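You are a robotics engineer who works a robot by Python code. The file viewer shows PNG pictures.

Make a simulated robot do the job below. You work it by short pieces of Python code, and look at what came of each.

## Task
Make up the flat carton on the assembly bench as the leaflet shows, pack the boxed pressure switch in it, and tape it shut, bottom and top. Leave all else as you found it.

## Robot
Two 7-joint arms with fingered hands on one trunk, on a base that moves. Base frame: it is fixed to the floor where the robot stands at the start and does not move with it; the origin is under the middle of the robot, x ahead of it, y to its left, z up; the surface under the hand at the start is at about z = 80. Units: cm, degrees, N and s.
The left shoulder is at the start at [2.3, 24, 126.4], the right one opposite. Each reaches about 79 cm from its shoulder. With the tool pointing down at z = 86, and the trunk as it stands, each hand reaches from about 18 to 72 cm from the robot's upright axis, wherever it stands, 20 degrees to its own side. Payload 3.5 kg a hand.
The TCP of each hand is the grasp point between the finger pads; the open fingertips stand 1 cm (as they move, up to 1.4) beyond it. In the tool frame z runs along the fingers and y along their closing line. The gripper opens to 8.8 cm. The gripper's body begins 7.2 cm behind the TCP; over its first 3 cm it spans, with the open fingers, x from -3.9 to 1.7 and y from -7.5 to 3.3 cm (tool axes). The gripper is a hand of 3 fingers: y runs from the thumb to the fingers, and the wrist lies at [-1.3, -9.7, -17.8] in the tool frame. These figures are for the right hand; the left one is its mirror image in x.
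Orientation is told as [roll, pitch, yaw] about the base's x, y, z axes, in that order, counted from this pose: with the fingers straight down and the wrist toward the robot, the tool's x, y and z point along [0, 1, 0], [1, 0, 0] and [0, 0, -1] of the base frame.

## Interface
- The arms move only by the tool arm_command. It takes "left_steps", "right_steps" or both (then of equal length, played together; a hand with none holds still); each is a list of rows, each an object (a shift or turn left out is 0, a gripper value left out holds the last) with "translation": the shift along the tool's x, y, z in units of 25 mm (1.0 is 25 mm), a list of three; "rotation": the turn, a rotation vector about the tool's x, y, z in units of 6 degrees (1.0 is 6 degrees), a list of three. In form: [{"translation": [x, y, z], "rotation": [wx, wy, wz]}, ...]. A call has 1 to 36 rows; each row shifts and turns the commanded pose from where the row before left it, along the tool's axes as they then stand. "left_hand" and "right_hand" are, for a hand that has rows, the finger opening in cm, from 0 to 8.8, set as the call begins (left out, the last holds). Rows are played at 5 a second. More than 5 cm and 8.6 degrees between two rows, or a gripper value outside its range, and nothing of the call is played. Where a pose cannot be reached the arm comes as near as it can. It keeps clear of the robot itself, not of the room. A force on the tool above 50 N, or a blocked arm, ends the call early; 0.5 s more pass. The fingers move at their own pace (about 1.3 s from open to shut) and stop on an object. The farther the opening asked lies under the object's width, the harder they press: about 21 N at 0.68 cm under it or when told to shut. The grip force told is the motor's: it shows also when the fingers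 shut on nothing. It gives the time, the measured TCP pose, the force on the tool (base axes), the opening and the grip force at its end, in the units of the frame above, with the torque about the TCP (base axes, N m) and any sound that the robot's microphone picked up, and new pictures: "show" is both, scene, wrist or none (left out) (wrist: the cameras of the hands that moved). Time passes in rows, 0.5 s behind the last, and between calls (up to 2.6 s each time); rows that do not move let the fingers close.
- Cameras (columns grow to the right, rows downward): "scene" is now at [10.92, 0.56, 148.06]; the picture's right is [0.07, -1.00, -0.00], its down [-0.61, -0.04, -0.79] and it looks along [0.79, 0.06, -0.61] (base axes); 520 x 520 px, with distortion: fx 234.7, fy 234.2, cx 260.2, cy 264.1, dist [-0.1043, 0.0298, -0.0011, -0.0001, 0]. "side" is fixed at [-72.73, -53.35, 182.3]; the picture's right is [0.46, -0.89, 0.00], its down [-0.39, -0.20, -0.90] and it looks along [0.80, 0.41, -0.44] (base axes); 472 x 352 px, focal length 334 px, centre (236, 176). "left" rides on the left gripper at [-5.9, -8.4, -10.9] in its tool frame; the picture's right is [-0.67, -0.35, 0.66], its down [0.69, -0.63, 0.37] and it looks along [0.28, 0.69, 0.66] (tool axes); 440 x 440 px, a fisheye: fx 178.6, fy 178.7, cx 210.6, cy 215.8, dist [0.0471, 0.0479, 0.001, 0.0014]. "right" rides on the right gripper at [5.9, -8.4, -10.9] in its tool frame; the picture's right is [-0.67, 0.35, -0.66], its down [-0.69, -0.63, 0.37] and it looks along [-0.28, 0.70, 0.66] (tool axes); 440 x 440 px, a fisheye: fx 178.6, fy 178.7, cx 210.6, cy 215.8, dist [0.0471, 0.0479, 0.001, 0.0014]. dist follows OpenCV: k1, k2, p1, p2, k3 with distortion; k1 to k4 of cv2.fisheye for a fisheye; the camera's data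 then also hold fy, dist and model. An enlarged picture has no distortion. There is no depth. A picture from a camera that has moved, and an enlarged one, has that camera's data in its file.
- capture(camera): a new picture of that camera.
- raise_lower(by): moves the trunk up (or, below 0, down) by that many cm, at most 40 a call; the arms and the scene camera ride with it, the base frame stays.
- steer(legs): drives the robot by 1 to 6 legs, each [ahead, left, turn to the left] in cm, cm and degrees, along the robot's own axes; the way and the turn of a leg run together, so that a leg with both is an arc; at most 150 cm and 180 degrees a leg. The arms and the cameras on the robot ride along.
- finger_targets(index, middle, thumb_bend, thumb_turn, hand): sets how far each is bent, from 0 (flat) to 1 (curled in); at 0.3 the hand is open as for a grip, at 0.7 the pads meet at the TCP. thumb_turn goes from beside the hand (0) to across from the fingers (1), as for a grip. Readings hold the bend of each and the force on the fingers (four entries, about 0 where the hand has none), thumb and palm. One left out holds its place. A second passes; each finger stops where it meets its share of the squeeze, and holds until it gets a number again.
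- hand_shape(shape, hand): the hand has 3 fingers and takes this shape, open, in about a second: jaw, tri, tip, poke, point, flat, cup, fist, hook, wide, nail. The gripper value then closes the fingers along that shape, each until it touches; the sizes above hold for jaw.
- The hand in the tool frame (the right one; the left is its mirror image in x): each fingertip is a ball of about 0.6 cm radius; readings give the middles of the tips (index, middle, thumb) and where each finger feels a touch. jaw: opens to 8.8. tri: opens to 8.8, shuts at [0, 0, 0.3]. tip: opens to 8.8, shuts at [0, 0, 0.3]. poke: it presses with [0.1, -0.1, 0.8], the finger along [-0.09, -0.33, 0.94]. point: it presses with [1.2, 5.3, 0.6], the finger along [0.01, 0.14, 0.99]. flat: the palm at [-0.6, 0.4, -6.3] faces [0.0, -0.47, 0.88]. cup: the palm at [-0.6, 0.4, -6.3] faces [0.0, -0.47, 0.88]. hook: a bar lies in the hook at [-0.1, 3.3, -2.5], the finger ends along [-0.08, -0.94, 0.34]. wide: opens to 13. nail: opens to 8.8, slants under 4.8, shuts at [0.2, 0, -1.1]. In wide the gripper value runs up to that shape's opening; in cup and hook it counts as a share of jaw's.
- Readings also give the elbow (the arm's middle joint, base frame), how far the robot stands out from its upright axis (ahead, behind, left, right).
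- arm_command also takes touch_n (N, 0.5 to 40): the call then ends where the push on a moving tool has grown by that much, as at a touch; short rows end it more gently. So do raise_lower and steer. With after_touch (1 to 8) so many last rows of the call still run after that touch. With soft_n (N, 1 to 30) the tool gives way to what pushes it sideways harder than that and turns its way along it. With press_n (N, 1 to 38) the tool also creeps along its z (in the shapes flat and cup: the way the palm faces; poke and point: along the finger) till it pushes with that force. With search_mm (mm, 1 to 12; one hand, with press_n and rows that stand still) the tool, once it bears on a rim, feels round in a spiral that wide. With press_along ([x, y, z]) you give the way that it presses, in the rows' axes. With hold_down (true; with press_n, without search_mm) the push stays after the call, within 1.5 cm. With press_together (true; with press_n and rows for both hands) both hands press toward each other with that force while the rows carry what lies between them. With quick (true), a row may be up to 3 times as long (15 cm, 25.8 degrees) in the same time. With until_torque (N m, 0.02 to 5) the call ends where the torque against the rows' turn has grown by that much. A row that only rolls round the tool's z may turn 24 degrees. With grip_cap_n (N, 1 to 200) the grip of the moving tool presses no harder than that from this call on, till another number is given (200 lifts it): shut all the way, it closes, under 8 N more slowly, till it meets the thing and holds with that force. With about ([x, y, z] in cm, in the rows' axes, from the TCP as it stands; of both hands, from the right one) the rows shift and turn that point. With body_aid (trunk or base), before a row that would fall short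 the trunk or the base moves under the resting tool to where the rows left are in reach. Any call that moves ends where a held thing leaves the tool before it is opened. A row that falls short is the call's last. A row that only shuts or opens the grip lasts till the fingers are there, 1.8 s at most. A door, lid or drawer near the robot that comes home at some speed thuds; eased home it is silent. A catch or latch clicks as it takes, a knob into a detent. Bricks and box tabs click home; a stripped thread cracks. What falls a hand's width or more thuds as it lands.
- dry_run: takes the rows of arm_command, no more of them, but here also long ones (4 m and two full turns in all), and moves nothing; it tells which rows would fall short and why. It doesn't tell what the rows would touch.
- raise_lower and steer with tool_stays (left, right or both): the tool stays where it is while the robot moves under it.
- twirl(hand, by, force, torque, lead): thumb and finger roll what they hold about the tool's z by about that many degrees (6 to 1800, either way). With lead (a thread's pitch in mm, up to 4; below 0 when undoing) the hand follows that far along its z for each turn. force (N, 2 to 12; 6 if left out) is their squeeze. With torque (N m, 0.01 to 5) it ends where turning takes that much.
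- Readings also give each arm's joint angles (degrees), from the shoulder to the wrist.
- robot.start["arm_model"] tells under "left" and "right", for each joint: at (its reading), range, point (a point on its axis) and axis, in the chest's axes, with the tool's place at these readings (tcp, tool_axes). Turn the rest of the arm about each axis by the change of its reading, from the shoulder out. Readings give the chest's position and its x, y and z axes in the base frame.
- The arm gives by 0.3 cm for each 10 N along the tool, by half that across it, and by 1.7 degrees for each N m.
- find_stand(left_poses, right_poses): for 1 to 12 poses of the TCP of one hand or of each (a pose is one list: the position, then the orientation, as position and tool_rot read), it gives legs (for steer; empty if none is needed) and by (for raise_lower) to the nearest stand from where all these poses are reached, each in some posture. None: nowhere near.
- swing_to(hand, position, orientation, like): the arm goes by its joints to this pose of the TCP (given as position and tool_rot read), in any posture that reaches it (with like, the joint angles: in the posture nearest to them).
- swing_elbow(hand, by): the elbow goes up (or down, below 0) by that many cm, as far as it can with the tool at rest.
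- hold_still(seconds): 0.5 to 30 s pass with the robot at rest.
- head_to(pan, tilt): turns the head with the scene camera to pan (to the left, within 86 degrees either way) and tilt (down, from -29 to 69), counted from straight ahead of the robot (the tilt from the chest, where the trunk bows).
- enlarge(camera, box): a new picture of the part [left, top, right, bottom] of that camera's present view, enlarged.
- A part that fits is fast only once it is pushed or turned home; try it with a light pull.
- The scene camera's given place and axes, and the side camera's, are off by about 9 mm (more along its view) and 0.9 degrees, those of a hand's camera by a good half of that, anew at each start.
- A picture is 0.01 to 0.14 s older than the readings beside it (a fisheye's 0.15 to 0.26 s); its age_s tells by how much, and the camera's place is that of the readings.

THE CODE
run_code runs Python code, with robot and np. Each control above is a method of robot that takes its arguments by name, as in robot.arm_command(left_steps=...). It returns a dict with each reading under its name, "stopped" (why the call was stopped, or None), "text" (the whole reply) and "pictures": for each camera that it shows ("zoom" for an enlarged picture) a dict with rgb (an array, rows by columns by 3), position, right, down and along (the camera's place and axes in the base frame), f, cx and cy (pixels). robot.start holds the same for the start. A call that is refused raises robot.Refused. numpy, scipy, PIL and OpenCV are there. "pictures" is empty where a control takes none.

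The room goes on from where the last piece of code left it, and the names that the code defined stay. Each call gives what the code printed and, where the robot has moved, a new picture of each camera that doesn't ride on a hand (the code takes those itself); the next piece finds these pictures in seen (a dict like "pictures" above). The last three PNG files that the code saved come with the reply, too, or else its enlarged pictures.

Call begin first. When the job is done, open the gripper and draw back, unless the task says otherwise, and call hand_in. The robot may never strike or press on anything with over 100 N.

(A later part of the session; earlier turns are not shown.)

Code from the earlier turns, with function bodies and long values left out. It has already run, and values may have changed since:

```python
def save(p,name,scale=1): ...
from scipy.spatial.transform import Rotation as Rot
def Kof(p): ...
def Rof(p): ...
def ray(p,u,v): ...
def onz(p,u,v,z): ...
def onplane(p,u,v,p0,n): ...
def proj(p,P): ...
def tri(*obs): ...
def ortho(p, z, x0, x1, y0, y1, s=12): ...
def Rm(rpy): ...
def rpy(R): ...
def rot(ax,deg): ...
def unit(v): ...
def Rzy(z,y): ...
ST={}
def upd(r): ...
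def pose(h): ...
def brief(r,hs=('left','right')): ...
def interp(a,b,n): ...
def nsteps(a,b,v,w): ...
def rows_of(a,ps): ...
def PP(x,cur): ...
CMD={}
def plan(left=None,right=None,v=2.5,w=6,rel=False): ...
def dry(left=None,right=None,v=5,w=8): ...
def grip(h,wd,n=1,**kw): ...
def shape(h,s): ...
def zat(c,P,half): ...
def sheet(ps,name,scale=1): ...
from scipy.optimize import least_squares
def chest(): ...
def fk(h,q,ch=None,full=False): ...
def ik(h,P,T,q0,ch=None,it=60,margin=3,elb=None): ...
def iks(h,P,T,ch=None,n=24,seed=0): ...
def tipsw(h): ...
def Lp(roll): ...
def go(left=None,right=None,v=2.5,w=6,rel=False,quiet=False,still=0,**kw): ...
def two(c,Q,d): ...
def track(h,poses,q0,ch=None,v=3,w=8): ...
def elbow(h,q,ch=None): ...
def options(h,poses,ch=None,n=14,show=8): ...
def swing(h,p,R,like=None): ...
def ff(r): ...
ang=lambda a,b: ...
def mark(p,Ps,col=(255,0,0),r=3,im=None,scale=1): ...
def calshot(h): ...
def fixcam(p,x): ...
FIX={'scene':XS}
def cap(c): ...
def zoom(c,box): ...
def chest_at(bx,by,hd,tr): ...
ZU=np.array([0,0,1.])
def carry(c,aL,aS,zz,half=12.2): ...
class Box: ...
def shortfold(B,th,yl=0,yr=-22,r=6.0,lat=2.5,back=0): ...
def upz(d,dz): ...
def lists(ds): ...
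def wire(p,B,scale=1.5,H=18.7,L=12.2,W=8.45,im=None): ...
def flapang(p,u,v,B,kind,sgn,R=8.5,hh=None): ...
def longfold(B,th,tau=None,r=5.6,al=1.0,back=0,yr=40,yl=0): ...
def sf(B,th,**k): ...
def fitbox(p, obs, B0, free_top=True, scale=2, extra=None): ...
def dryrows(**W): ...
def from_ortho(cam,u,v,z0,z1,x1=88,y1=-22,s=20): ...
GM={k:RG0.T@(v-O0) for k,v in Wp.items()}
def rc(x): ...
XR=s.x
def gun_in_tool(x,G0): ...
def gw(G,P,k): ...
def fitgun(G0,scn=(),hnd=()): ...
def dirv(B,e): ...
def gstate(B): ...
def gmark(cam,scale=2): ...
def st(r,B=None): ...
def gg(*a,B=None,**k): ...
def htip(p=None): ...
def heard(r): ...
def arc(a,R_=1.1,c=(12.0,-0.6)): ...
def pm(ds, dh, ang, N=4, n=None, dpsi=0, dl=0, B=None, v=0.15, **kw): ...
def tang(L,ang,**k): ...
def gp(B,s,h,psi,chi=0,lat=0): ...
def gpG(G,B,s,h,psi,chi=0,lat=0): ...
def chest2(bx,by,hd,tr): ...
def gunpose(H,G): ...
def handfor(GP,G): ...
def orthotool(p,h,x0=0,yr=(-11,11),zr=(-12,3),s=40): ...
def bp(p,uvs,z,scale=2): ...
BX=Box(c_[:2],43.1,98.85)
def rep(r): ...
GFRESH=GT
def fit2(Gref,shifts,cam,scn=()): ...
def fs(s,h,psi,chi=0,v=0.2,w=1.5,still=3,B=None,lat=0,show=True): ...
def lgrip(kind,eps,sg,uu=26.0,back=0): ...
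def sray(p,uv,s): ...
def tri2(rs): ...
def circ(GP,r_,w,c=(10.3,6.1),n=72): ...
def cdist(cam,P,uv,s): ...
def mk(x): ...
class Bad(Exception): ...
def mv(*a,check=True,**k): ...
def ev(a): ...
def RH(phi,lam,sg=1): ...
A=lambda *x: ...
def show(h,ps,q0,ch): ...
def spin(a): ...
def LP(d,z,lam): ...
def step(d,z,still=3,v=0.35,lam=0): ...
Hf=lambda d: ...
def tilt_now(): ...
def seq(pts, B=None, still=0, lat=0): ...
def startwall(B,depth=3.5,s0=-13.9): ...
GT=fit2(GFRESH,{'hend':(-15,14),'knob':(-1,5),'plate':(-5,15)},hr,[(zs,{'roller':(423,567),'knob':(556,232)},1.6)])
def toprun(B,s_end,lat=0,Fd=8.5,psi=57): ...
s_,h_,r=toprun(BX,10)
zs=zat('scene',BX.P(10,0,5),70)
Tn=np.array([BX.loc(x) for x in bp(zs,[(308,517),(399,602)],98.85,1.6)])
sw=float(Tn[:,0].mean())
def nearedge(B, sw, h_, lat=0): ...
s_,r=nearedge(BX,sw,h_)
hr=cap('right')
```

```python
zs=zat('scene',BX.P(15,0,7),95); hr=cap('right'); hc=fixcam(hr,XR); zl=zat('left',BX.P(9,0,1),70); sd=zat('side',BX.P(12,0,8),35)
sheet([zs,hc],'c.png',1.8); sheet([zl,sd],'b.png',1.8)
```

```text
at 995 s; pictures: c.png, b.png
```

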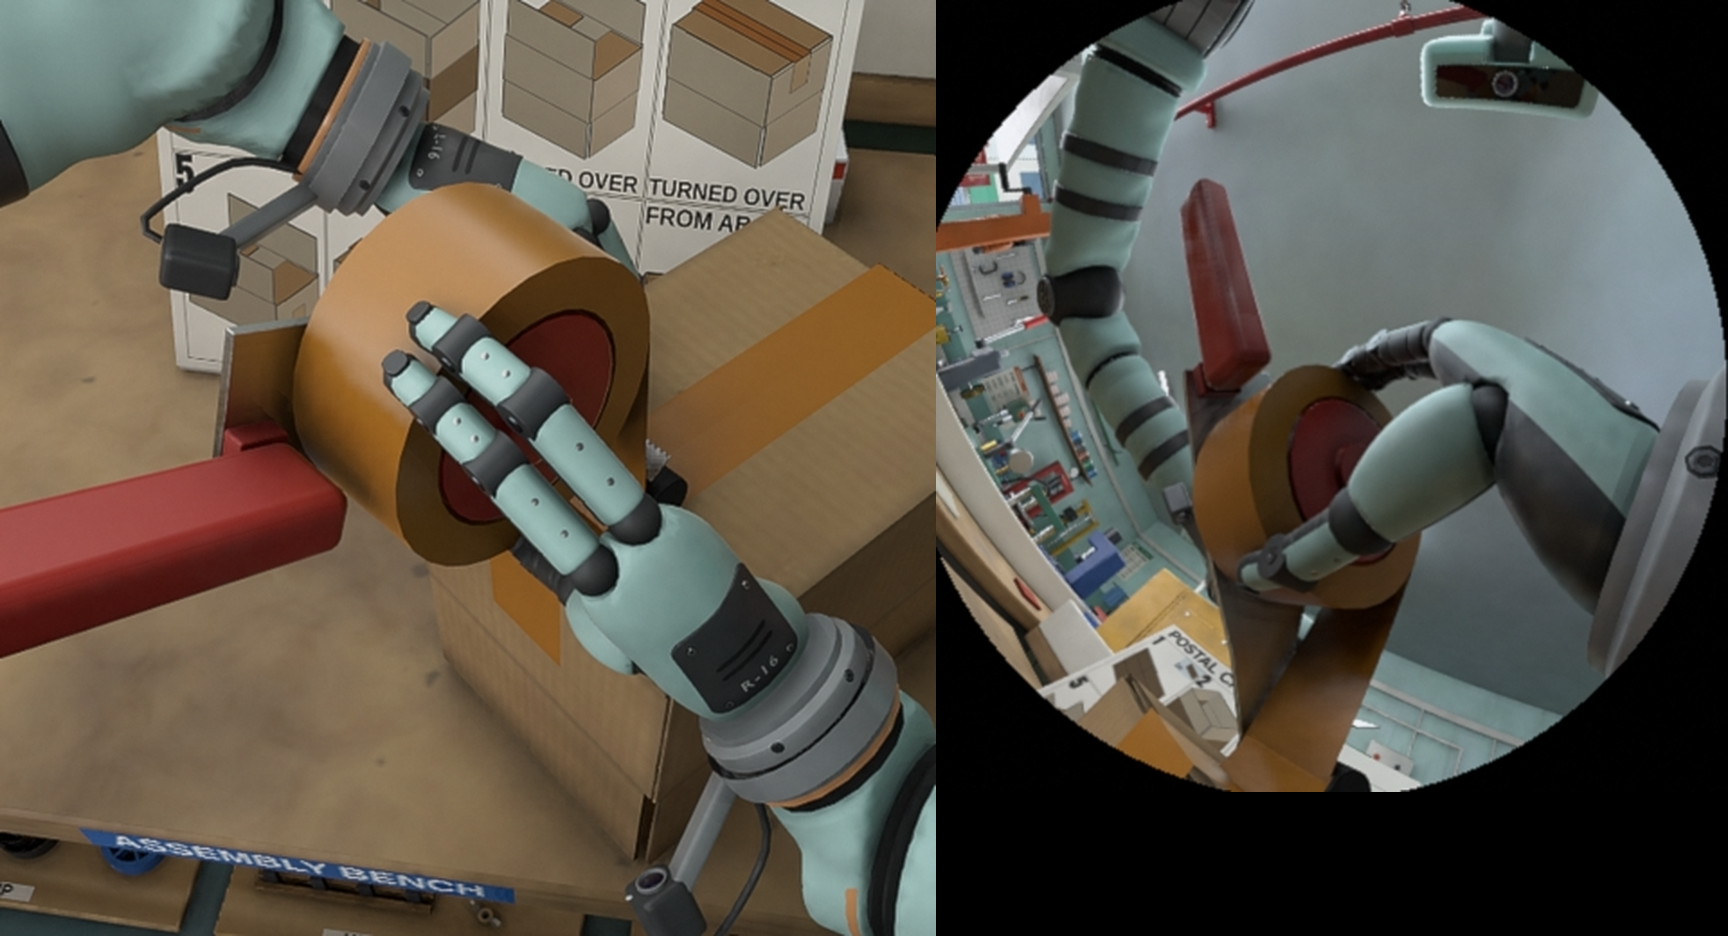

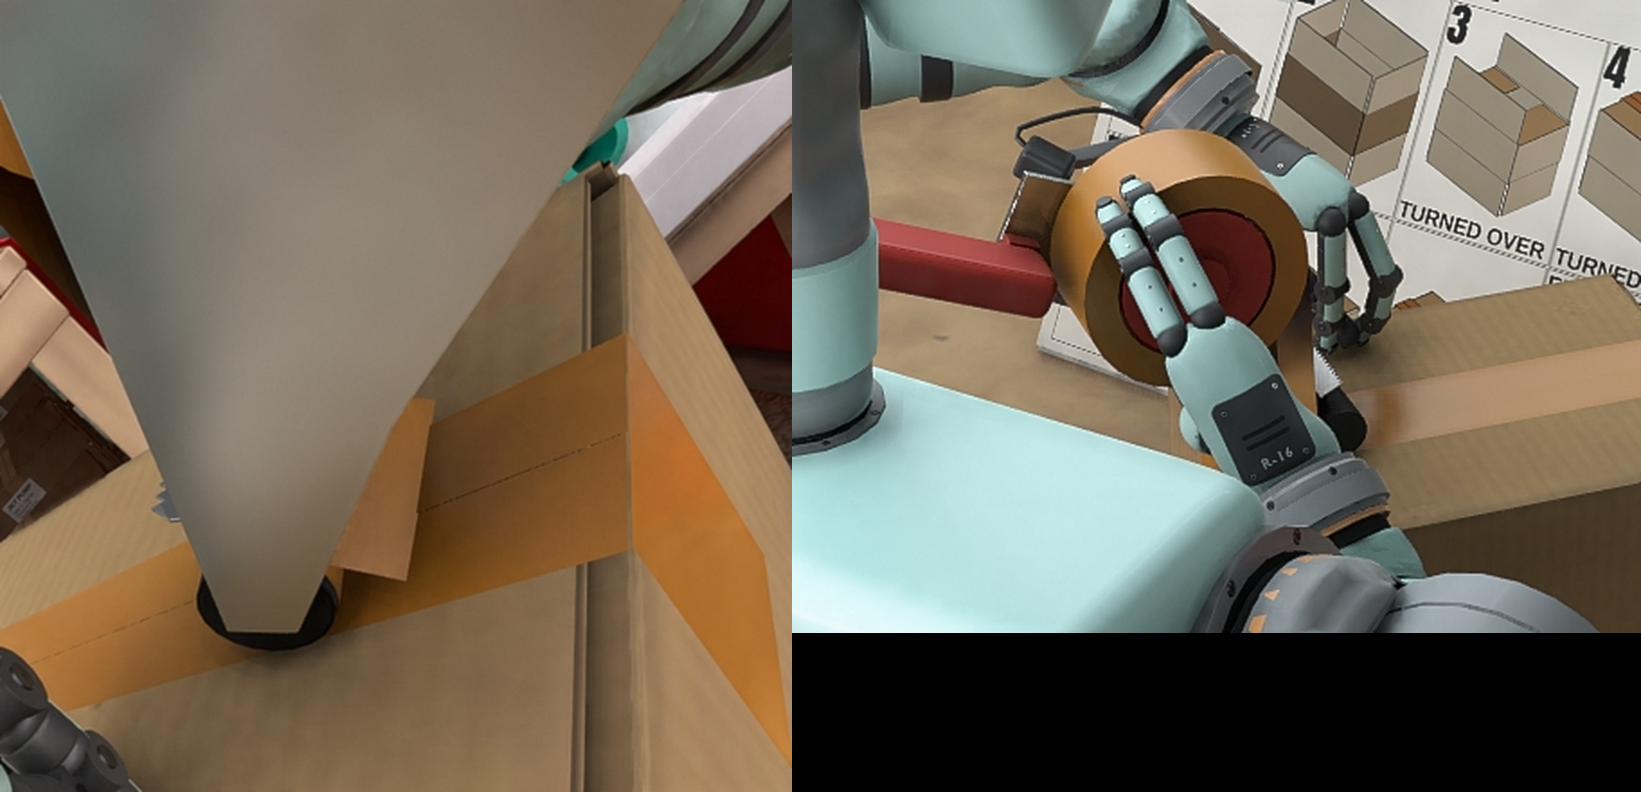

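```python
zs=zat('scene',BX.P(2,0,6),17); hr=cap('right'); sd=zat('side',BX.P(2,0,4),25)
sheet([zs,hr],'a.png',1.8)
save(sd,'b.png',1.6)
```

```text
at 995 s; pictures: a.png, b.png
```

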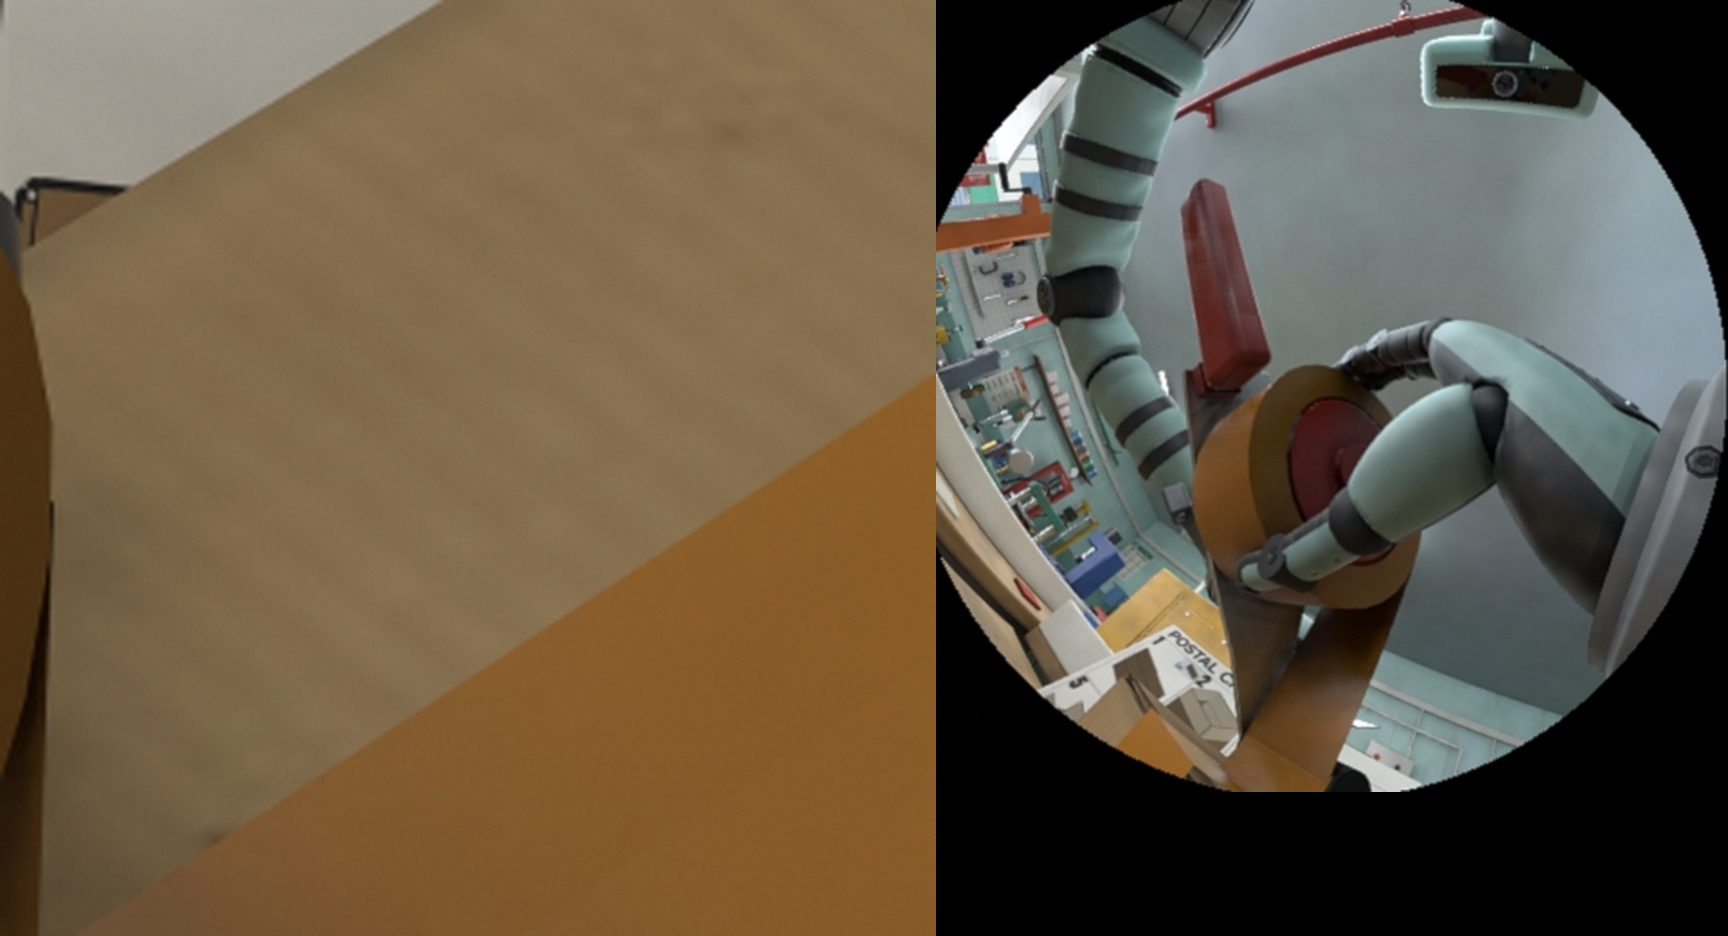

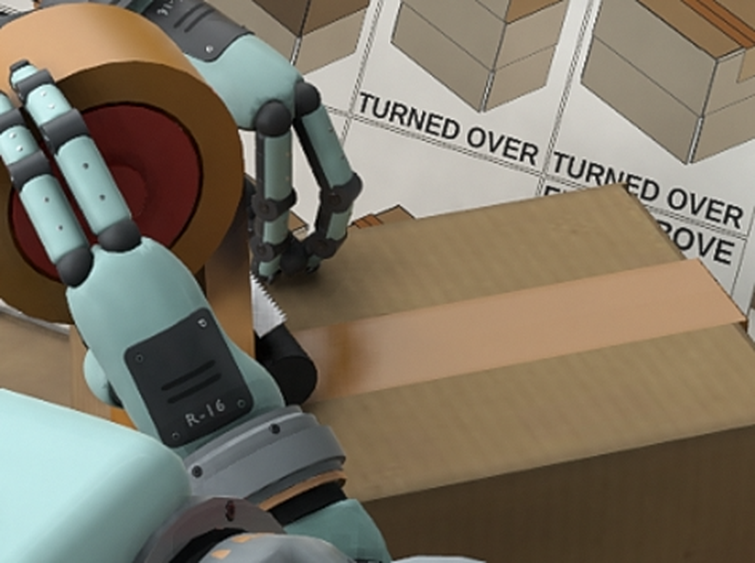

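```python
zs=zat('scene',BX.P(8,0,6),90); sd=zat('side',BX.P(8,0,5),32)
sheet([zs,sd],'a.png',1.8)
print(BX.t,BX.n,BX.c,BX.top, pose('right'), ST['right_touch'],ST['right_fingertips'])
```

```text
[-0.73  0.68  0.  ] [ 0.68  0.73 -0.  ] [41.37 -5.39 98.85] 98.85 (array([ 28.48,   4.38, 109.45]), array([[-0.73, -0.25,  0.63],
       [ 0.61,  0.16,  0.77],
       [-0.29,  0.96,  0.04]])) [[0.27, 4.83, -0.62], [-0.94, 5.08, 0.19], [-0.02, -4.98, -1.15]] [[0.48, 5.23, 0.01], [-0.89, 5.36, 0.3], [0.02, -5.4, -0.08]]
at 995 s; pictures: a.png
```

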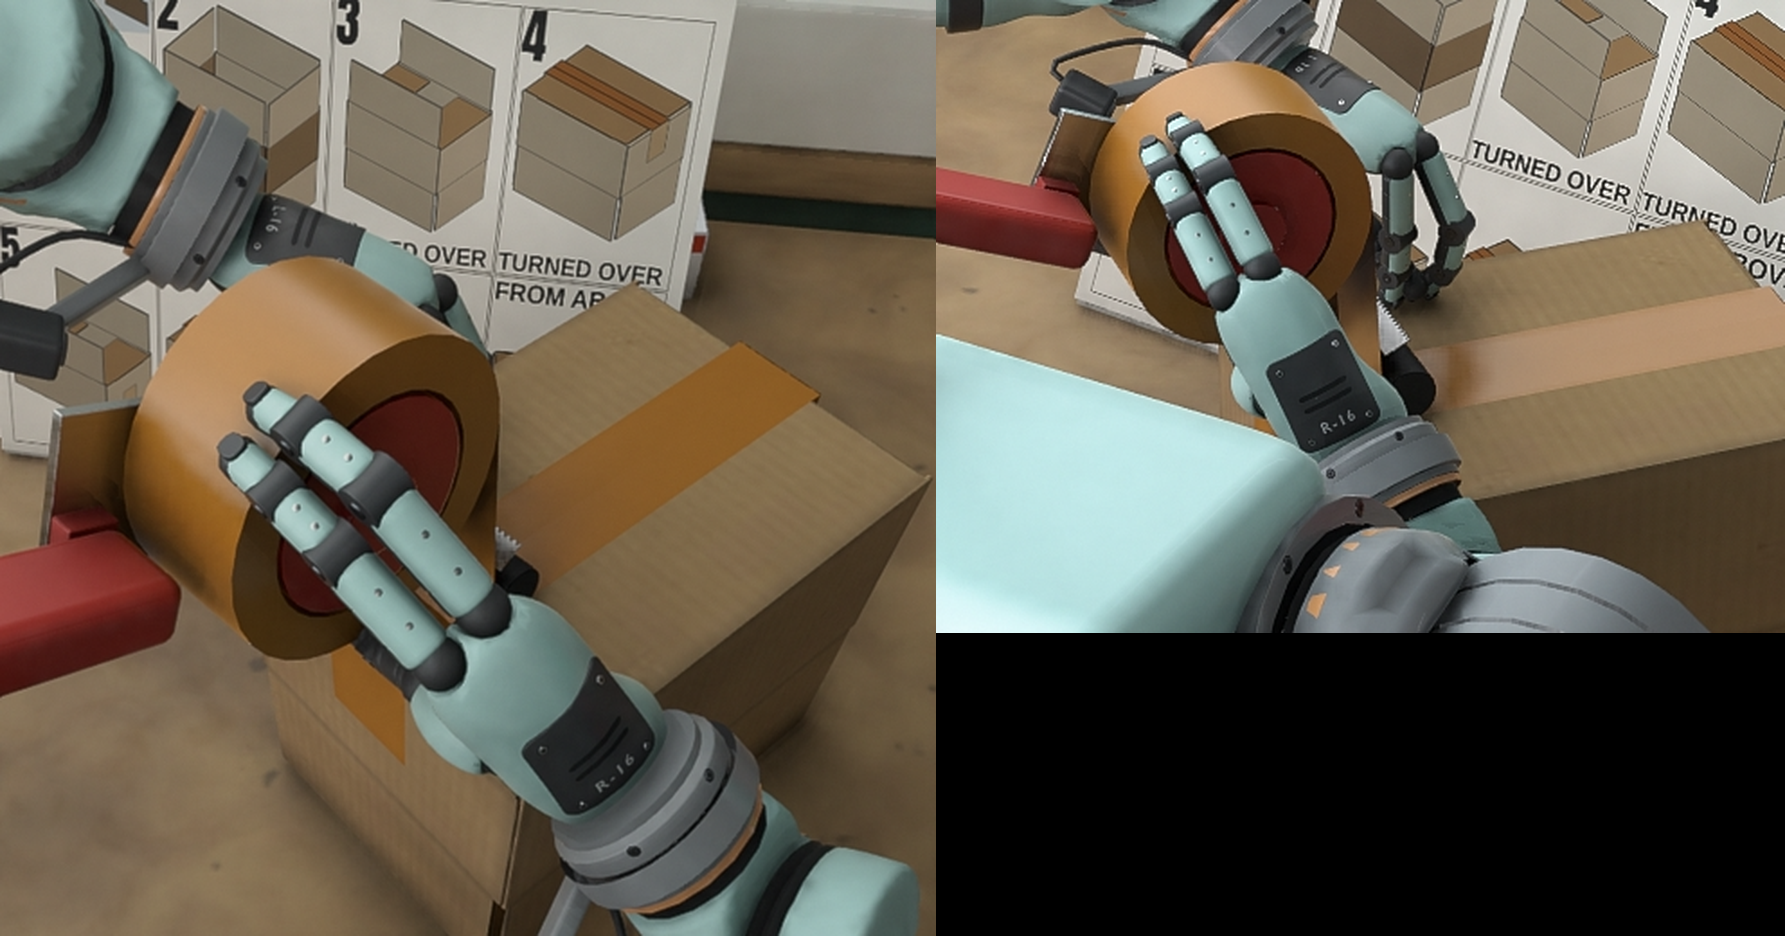

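```python
print(FIX.keys())
hc=fixcam(hr,XR) if 'right' not in FIX else hr
P_=pose('right')
o_s=[(420,335),(497,395),(232,590),(250,645),(290,660),(345,645),(330,392)]
o_d=[(334,113),(404,135),(435,210),(192,240),(224,320),(269,342)]
o_h=[(375,365),(313,450),(345,555),(420,608),(482,560)]
def f(x):
    G=gun_in_tool(x,GT); GP=gunpose(P_,G); C=circ(GP,5.35,-2.45)
    e=[cdist(zs,C,o_s,1.8)/8,cdist(sd,C,o_d,1.8)/8,cdist(hc,C,o_h,1.8)/6]
    e.append(((proj(zs,gw(G,P_,'roller'))[0]+.5)*1.8-[522,581])/5)
    e.append(((proj(sd,gw(G,P_,'roller'))[0]+.5)*1.8-[479,391])/7)
    for k,d in dict(hend=(-61,5),plate=(-17,45),btip=(111,-2)).items():
        e.append(((proj(hc,gw(G,P_,k))[0]-proj(hc,gw(GT,P_,k))[0])*1.636-np.array(d))/10)
    return np.concatenate(e)
s=least_squares(f,[0,0,0,0,0,-20.]); print(s.x,np.round(s.fun,1))
GN=gun_in_tool(s.x,GT); GP=gunpose(P_,GN)
print('roller',BX.loc(GP[0]),'psi',np.degrees(np.arctan2(GP[1][2,0],GP[1][:,0]@BX.t)),'w in t,n,z',GP[1][:,2]@BX.t,GP[1][:,2]@BX.n,GP[1][2,2], 'roll centre tool',GN[0]+GN[1]@[10.3,6.1,0])
def gov(cam,G,scale=1.8,P_=None):
    P_=P_ or pose('right'); GP=gunpose(P_,G)
    im=mark(cam,np.r_[circ(GP,5.35,-2.45,n=36),circ(GP,1.25,-2.65,c=(0,0),n=12)],scale=scale,r=2,col=(0,255,0))
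    return mark(cam,[gw(G,P_,k) for k in GM],scale=scale,r=4,col=(0,0,255),im=im)
sheet([gov(zs,GN),gov(sd,GN)],'a.png'); gov(hc,GN).save('b.png')
```

```text
dict_keys(['scene'])
[ -5.56   0.93  -0.05   0.82   0.07 -18.58] [ 0.6  1.3  0.6  1.7  1.7  1.1  0.5  1.7  1.8  0.6  0.5  1.7  1.3  0.4  0.3  0.6  0.8  0.8  1.7 -0.4 -0.5  1.5  0.8 -1.2  0.1 -1.3 -1.6 -1.6]
roller [6.66 0.25 1.92] psi 21.35302358873607 w in t,n,z 0.0077549522153664814 0.9999618800089252 -0.004012386466131239 roll centre tool [-2.29  0.01  1.79]
at 995 s; pictures: a.png, b.png
```

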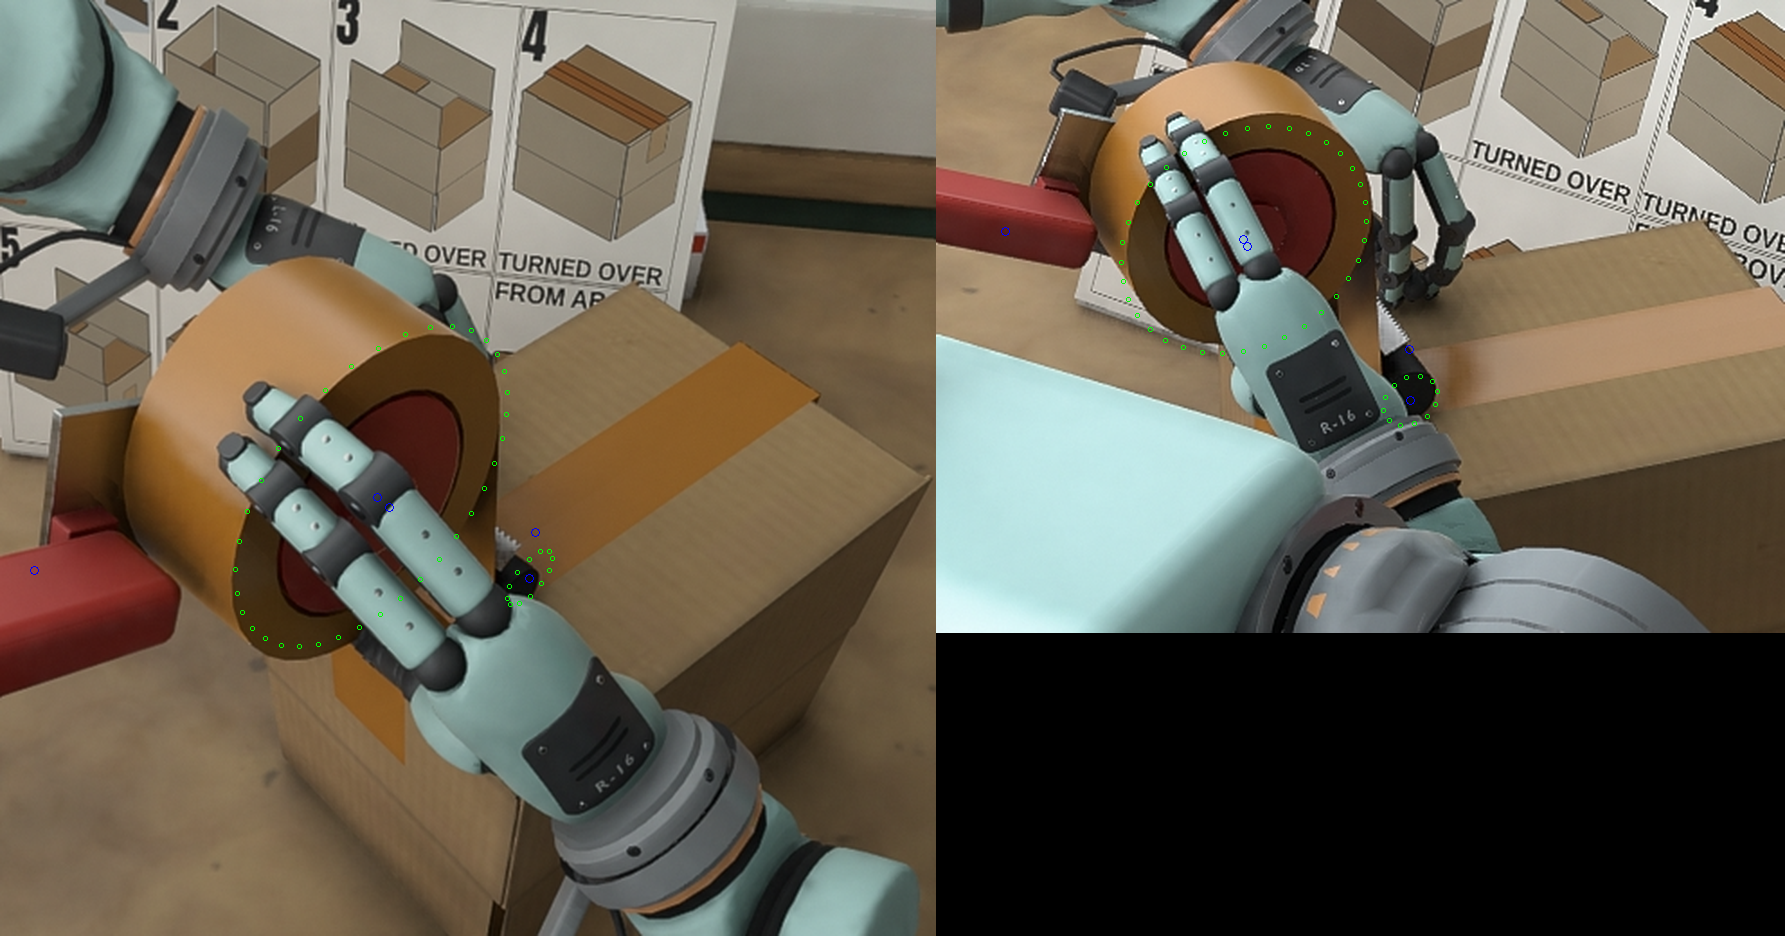

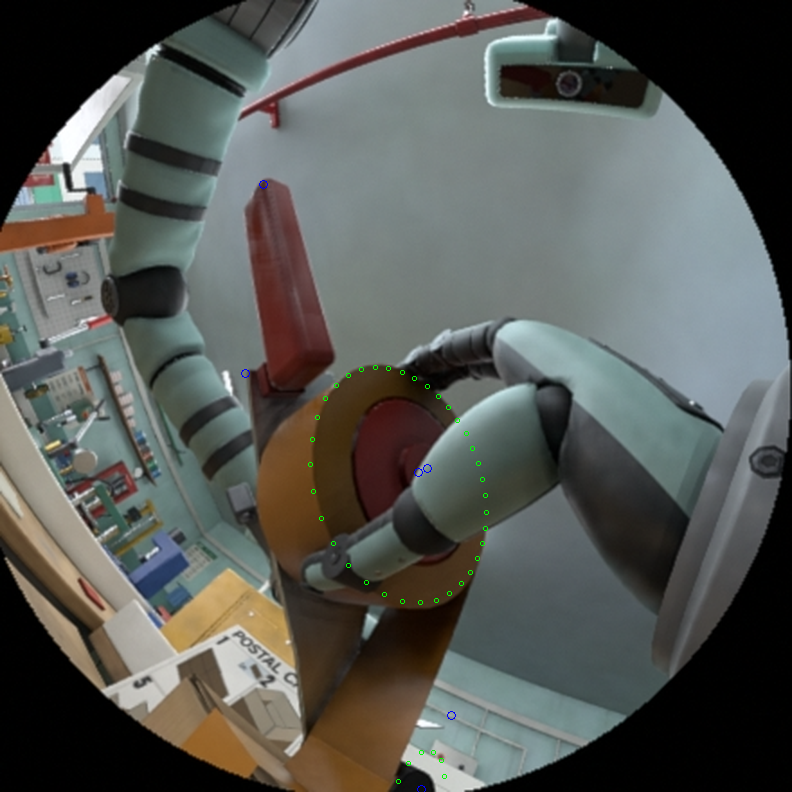

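```python
def f(x):
    G=gun_in_tool(x,GT); GP=gunpose(P_,G); C=circ(GP,5.35,-2.45)
    e=[cdist(zs,C,o_s,1.8)/10,cdist(hc,C,o_h,1.8)/6]
    e.append(((proj(zs,gw(G,P_,'roller'))[0]+.5)*1.8-[520,583])/4)
    for k,d in dict(hend=(-61,5),plate=(-17,45),btip=(111,-2)).items():
        e.append(((proj(hc,gw(G,P_,k))[0]-proj(hc,gw(GT,P_,k))[0])*1.636-np.array(d))/10)
    return np.concatenate(e)
s=least_squares(f,[0,0,0,0,0,-20.]); print(s.x,np.round(s.fun,1))
GN=gun_in_tool(s.x,GT); GP=gunpose(P_,GN)
print('roller',BX.loc(GP[0]),'psi',np.degrees(np.arctan2(GP[1][2,0],GP[1][:,0]@BX.t)),'w in t,n,z',GP[1][:,2]@BX.t,GP[1][:,2]@BX.n,GP[1][2,2], 'roll centre tool',GN[0]+GN[1]@[10.3,6.1,0])
cl=cap('left'); zl=zat('left',BX.P(9,0,1),70)
zr=zoom('right',[100,330,260,440])
sheet([cl,zl],'a.png',1.8); save(zr,'b.png',1.6)
```

```text
[ -5.32   0.83  -0.06   0.11  -0.01 -17.91] [ 0.2  1.   0.2  0.9  1.   0.7  0.   0.2  1.   1.1  0.8  0.8  1.6  0.5  0.8 -1.2  0.1 -1.4 -2.  -1.4]
roller [6.85 0.23 1.75] psi 22.02603283097323 w in t,n,z 0.00035649586678496544 0.9999831182719446 0.005799662215609451 roll centre tool [-2.18 -0.04  1.74]
at 995 s; pictures: a.png, b.png
```

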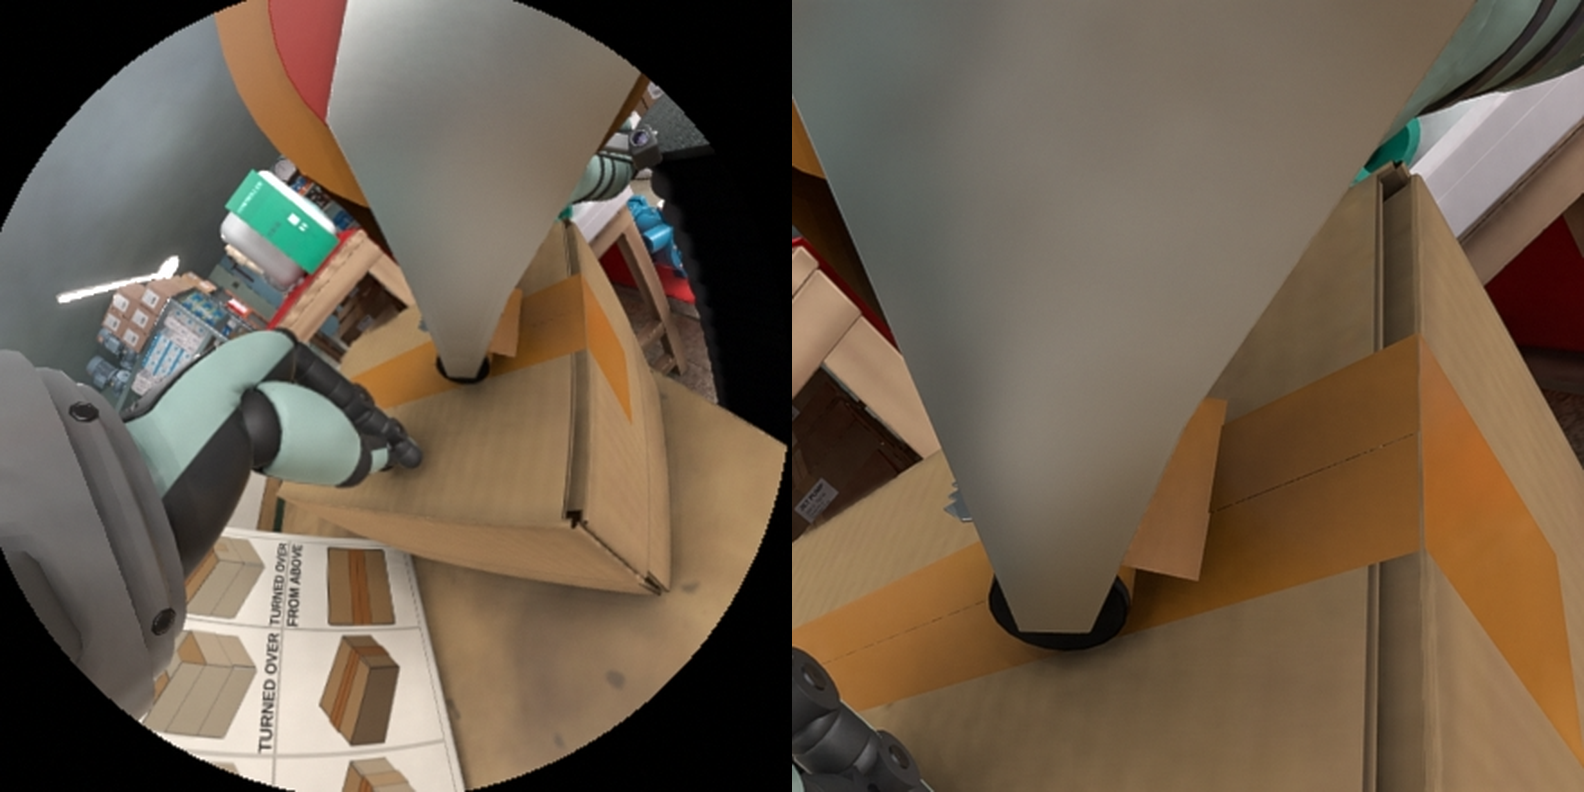

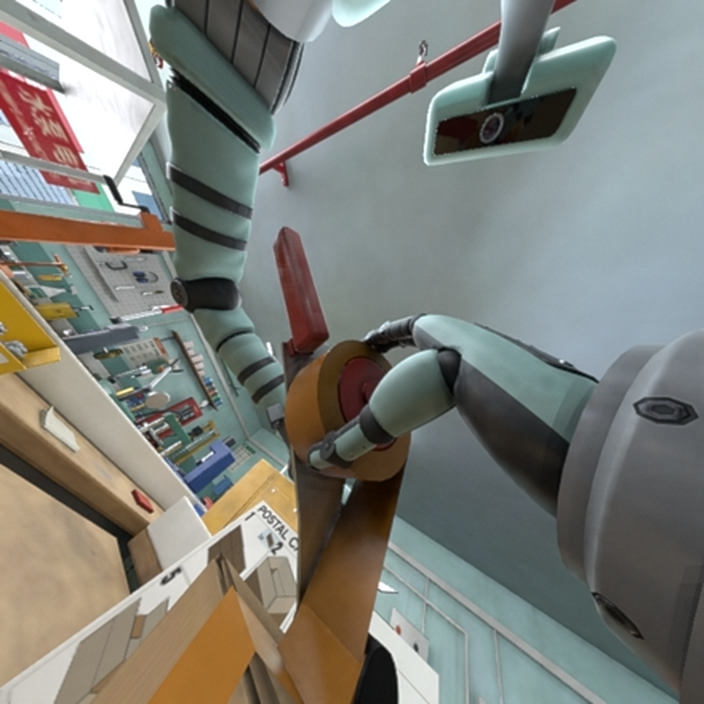

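```python
def onplane(cam,uv,s,P0,nrm):
    o,d=sray(cam,uv,s); return o+d*((P0-o)@nrm)/(d@nrm)
print('roller +w end',BX.loc(onplane(zl,(1058-792,600),1.8,BX.P(0,2.9,0),BX.n)))
print('plate tip',BX.loc(onplane(zl,(1055-792,632),1.8,BX.P(0,3.2,0),BX.n)))
for uv in [(1420-792,550),(1420-792,335),(1380-792,560),(1365-792,780),(1423-792,780)]:
    print(uv,BX.loc(onplane(zl,uv,1.8,BX.P(0,0,0),ZU)),BX.loc(onplane(zl,uv,1.8,BX.P(0,0,-0.5),ZU)))
print('cam',BX.loc(zl['position']))
print('left tips',[np.round(BX.loc(t),2) for t in tipsw('left')],ST['left_force'])
im=mark(zl,circ(GP,1.25,2.65,c=(0,0),n=12),scale=1.8,r=2,col=(0,255,0)); im=mark(zl,[BX.P(12.58,b,-0.5) for b in (-8.45,-2.5,2.5,8.45)],scale=1.8,im=im); im.save('a.png')
```

```text
roller +w end [8.05 2.9  0.78]
plate tip [7.73 3.2  0.36]
(628, 550) [13.2   3.49  0.  ] [13.03  3.   -0.5 ]
(628, 335) [13.39 -0.9   0.  ] [13.23 -1.66 -0.5 ]
(588, 560) [12.75  3.46  0.  ] [12.56  2.96 -0.5 ]
(573, 780) [12.53  6.68  0.  ] [12.33  6.38 -0.5 ]
(631, 780) [13.08  6.76  0.  ] [12.91  6.46 -0.5 ]
cam [15.98 11.86  8.43]
left tips [array([4.6 , 6.5 , 0.74]), array([2.82, 6.57, 0.73]), array([3.45, 6.2 , 1.04])] [-0.4, 0.1, 12.3]
at 995 s; pictures: a.png
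```

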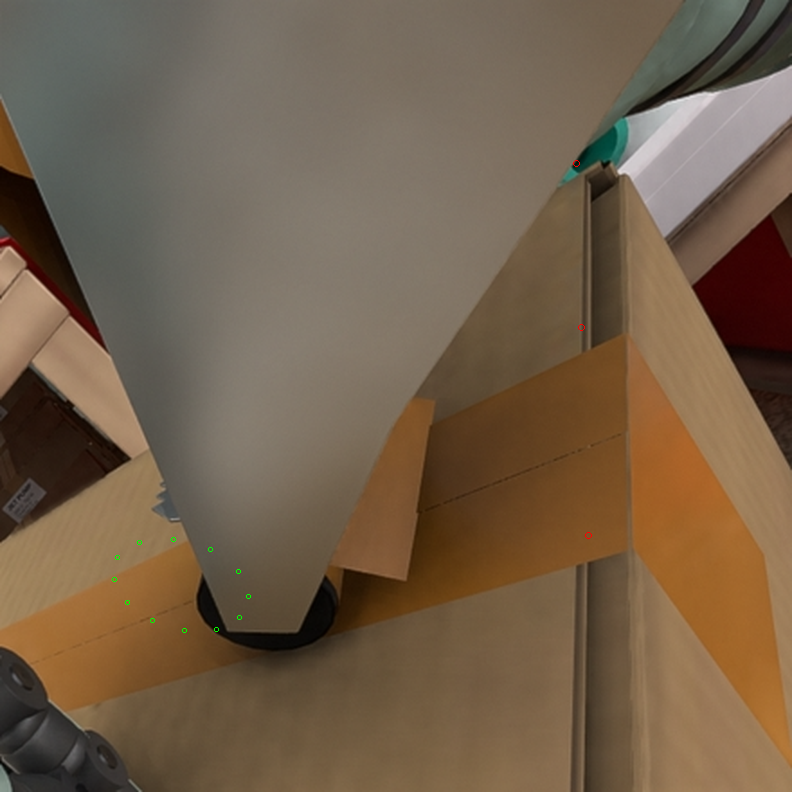

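```python
print('tab end',BX.loc(onplane(zl,(408,580),1.8,BX.P(0,0,0),ZU)),BX.loc(onplane(zl,(435,400),1.8,BX.P(0,0,0),ZU)))
GP=gunpose(P_,GN); GP=(BX.P(7.4,0.3,1.4),GP[1])
GT_old4=GT; GT=(P_[1].T@(GP[0]-P_[0]),P_[1].T@GP[1]); print(gstate(BX),GT[0]+GT[1]@[10.3,6.1,0])
LAT=0.3
path=[gp(BX,*x,lat=LAT) for x in [(7.4,1.9,22),(8.5,1.9,52),(11.7,1.25,52),(13.8,1,42),(13.9,-1,40),(13.8,-5.2,40),(13.8,-5.2,52),(17,-4,52)]]
for p_ in path: print(np.round(p_[0],1),np.round(rpy(p_[1])))
dry(right=path); print(ST['right_joint angles'],ST['right_elbow'])
```

```text
tab end [10.21  2.73  0.  ] [10.31 -1.75  0.  ]
[ 7.4   0.3   1.4  22.03] [-1.56 -0.22  1.83]
[ 28.5   4.4 110. ] [-96. -73. 147.]
[ 31.9   1.2 113.1] [106. -76. -56.]
[ 29.6   3.4 112.4] [106. -76. -56.]
[ 26.5   6.3 111.5] [136. -86. -86.]
[ 26.2   6.6 109.3] [ 161.  -87. -111.]
[ 26.2   6.6 105.1] [ 161.  -87. -111.]
[ 28.1   4.9 106. ] [106. -76. -56.]
[ 25.7   7.  107.2] [106. -76. -56.]
every row is in reach
right fingertips at the last pose, as now bent (base frame): [[26.1, 6.4, 112.2], [27.4, 5.8, 112.1], [25.0, 8.1, 101.8]]
[5.9, 3.3, -28.3, 122.2, 124.6, -31.6, -108.7] [-1.95, -24.92, 87.88]
at 995 s; pictures: scene, side
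```

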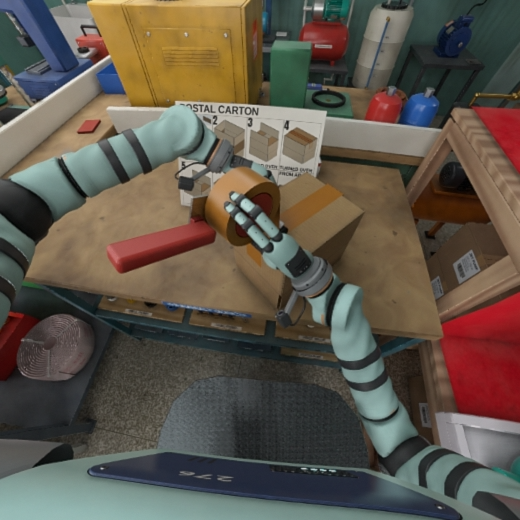

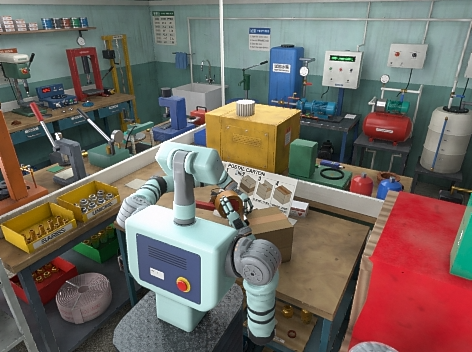

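```python
CMD.pop('right',None)
r=seq([(7.5,2.0,23,3),(8.8,2.1,53,14),(10.2,1.9,53,4)],still=3,lat=LAT)
zl=zat('left',BX.P(10,0,1),70); zs=zat('scene',BX.P(10,0,6),90); sheet([zl,zs],'a.png',1.8)
```

```text
seq -> (10.2, 1.9, 53) at [10.16  0.42  1.89 52.86] Ft,n,z [ 0.3 -0.2  0.3] w 9.61 th [-0.1, -4.63, -1.15]
at 1000 s; pictures: scene, side, a.png
```

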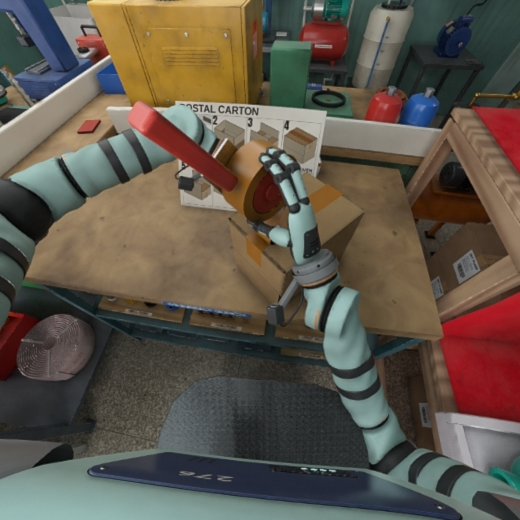

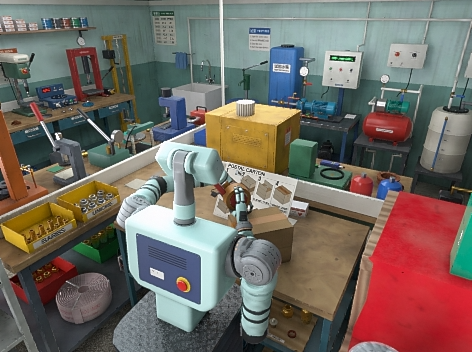

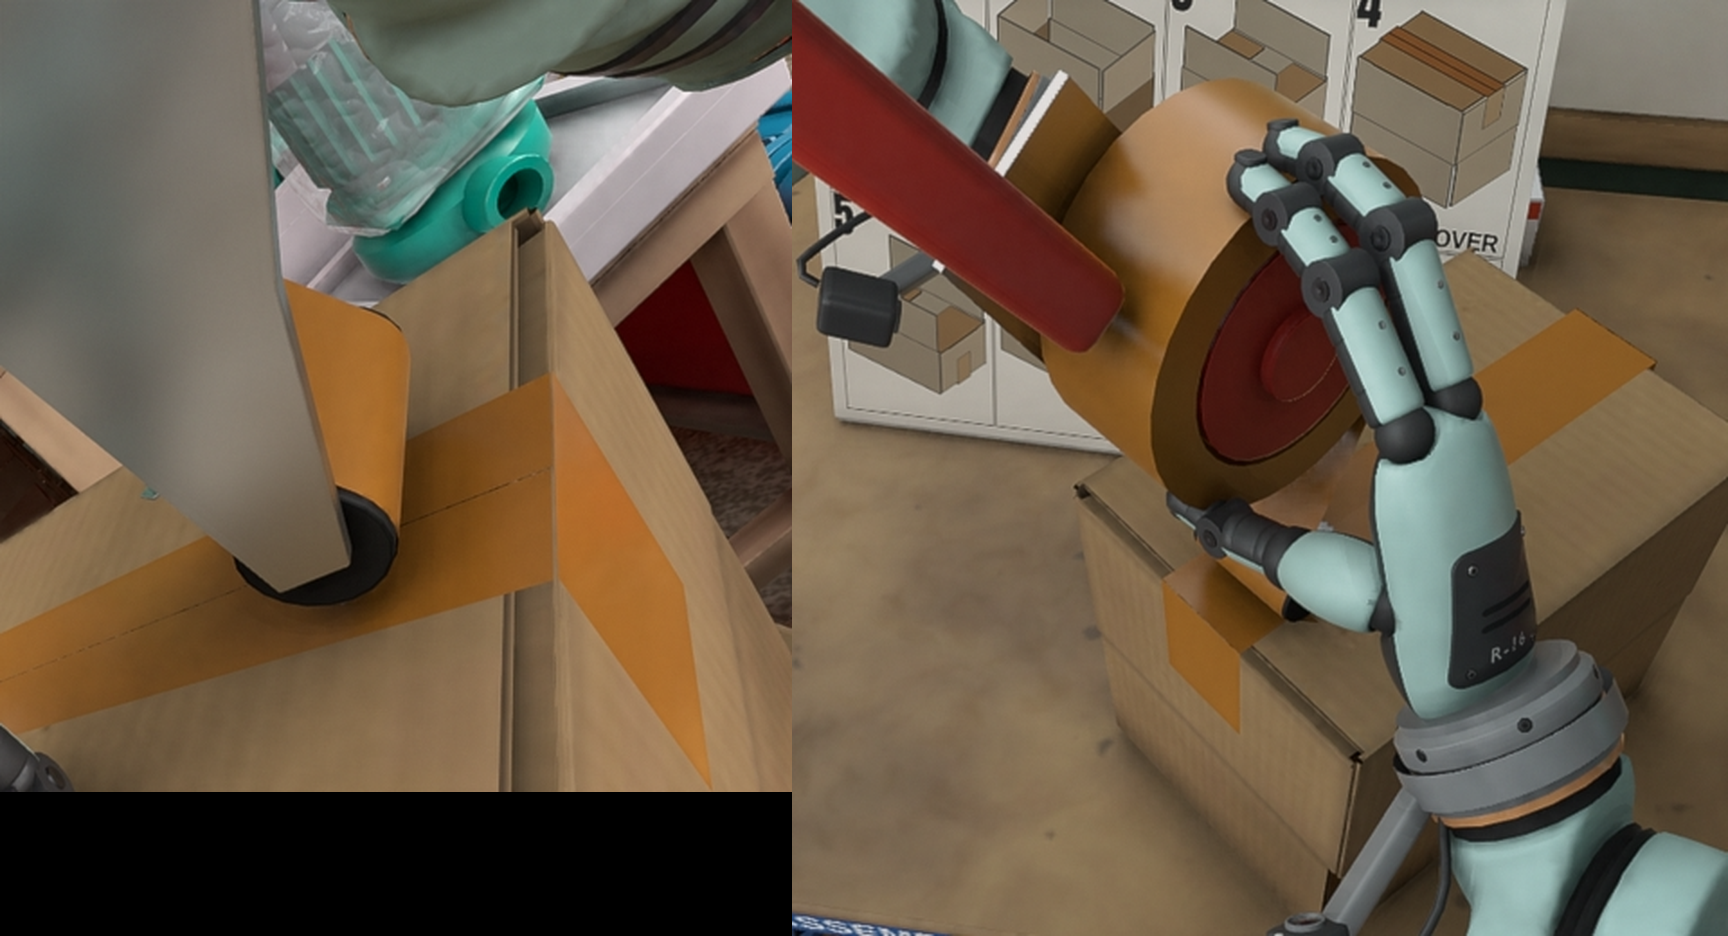

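```python
print('roller +w end',BX.loc(onplane(zl,(317,545),1.8,BX.P(0,3.4,0),BX.n)),BX.loc(onplane(zl,(317,545),1.8,BX.P(0,3.9,0),BX.n)))
h_=1.65
for i in range(10):
    r=seq([(10.2,h_,54,1)],still=2,lat=LAT); f=r['f'][1]
    if f>4.2 or heard(r): break
    h_-=0.2 if f<1 else float(np.clip((5-f)/25,0.06,0.15))
zl=zat('left',BX.P(10,0,1),70); save(zl,'a.png',1.8)
```

```text
roller +w end [11.    3.4   1.94] [11.3   3.9   2.33]
seq -> (10.2, 1.65, 54) at [10.24  0.39  1.53 53.85] Ft,n,z [ 0.  -0.1  0.5] w 9.57 th [-0.1, -4.61, -1.23] 
seq -> (10.2, 1.45, 54) at [10.16  0.64  1.29 53.85] Ft,n,z [ 0.2  0.2 -0.1] w 9.57 th [0.09, -4.69, -1.24] 
seq -> (10.2, 1.25, 54) at [10.31  0.46  1.23 54.05] Ft,n,z [0.5 0.3 1.6] w 9.54 th [-0.08, -4.61, -1.2] 
seq -> (10.2, 1.1144, 54) at [10.22  0.48  1.14 53.94] Ft,n,z [ 0.6 -0.7  5.6] w 9.58 th [-0.12, -4.64, -1.15]
at 1003 s; pictures: scene, side, a.png
```

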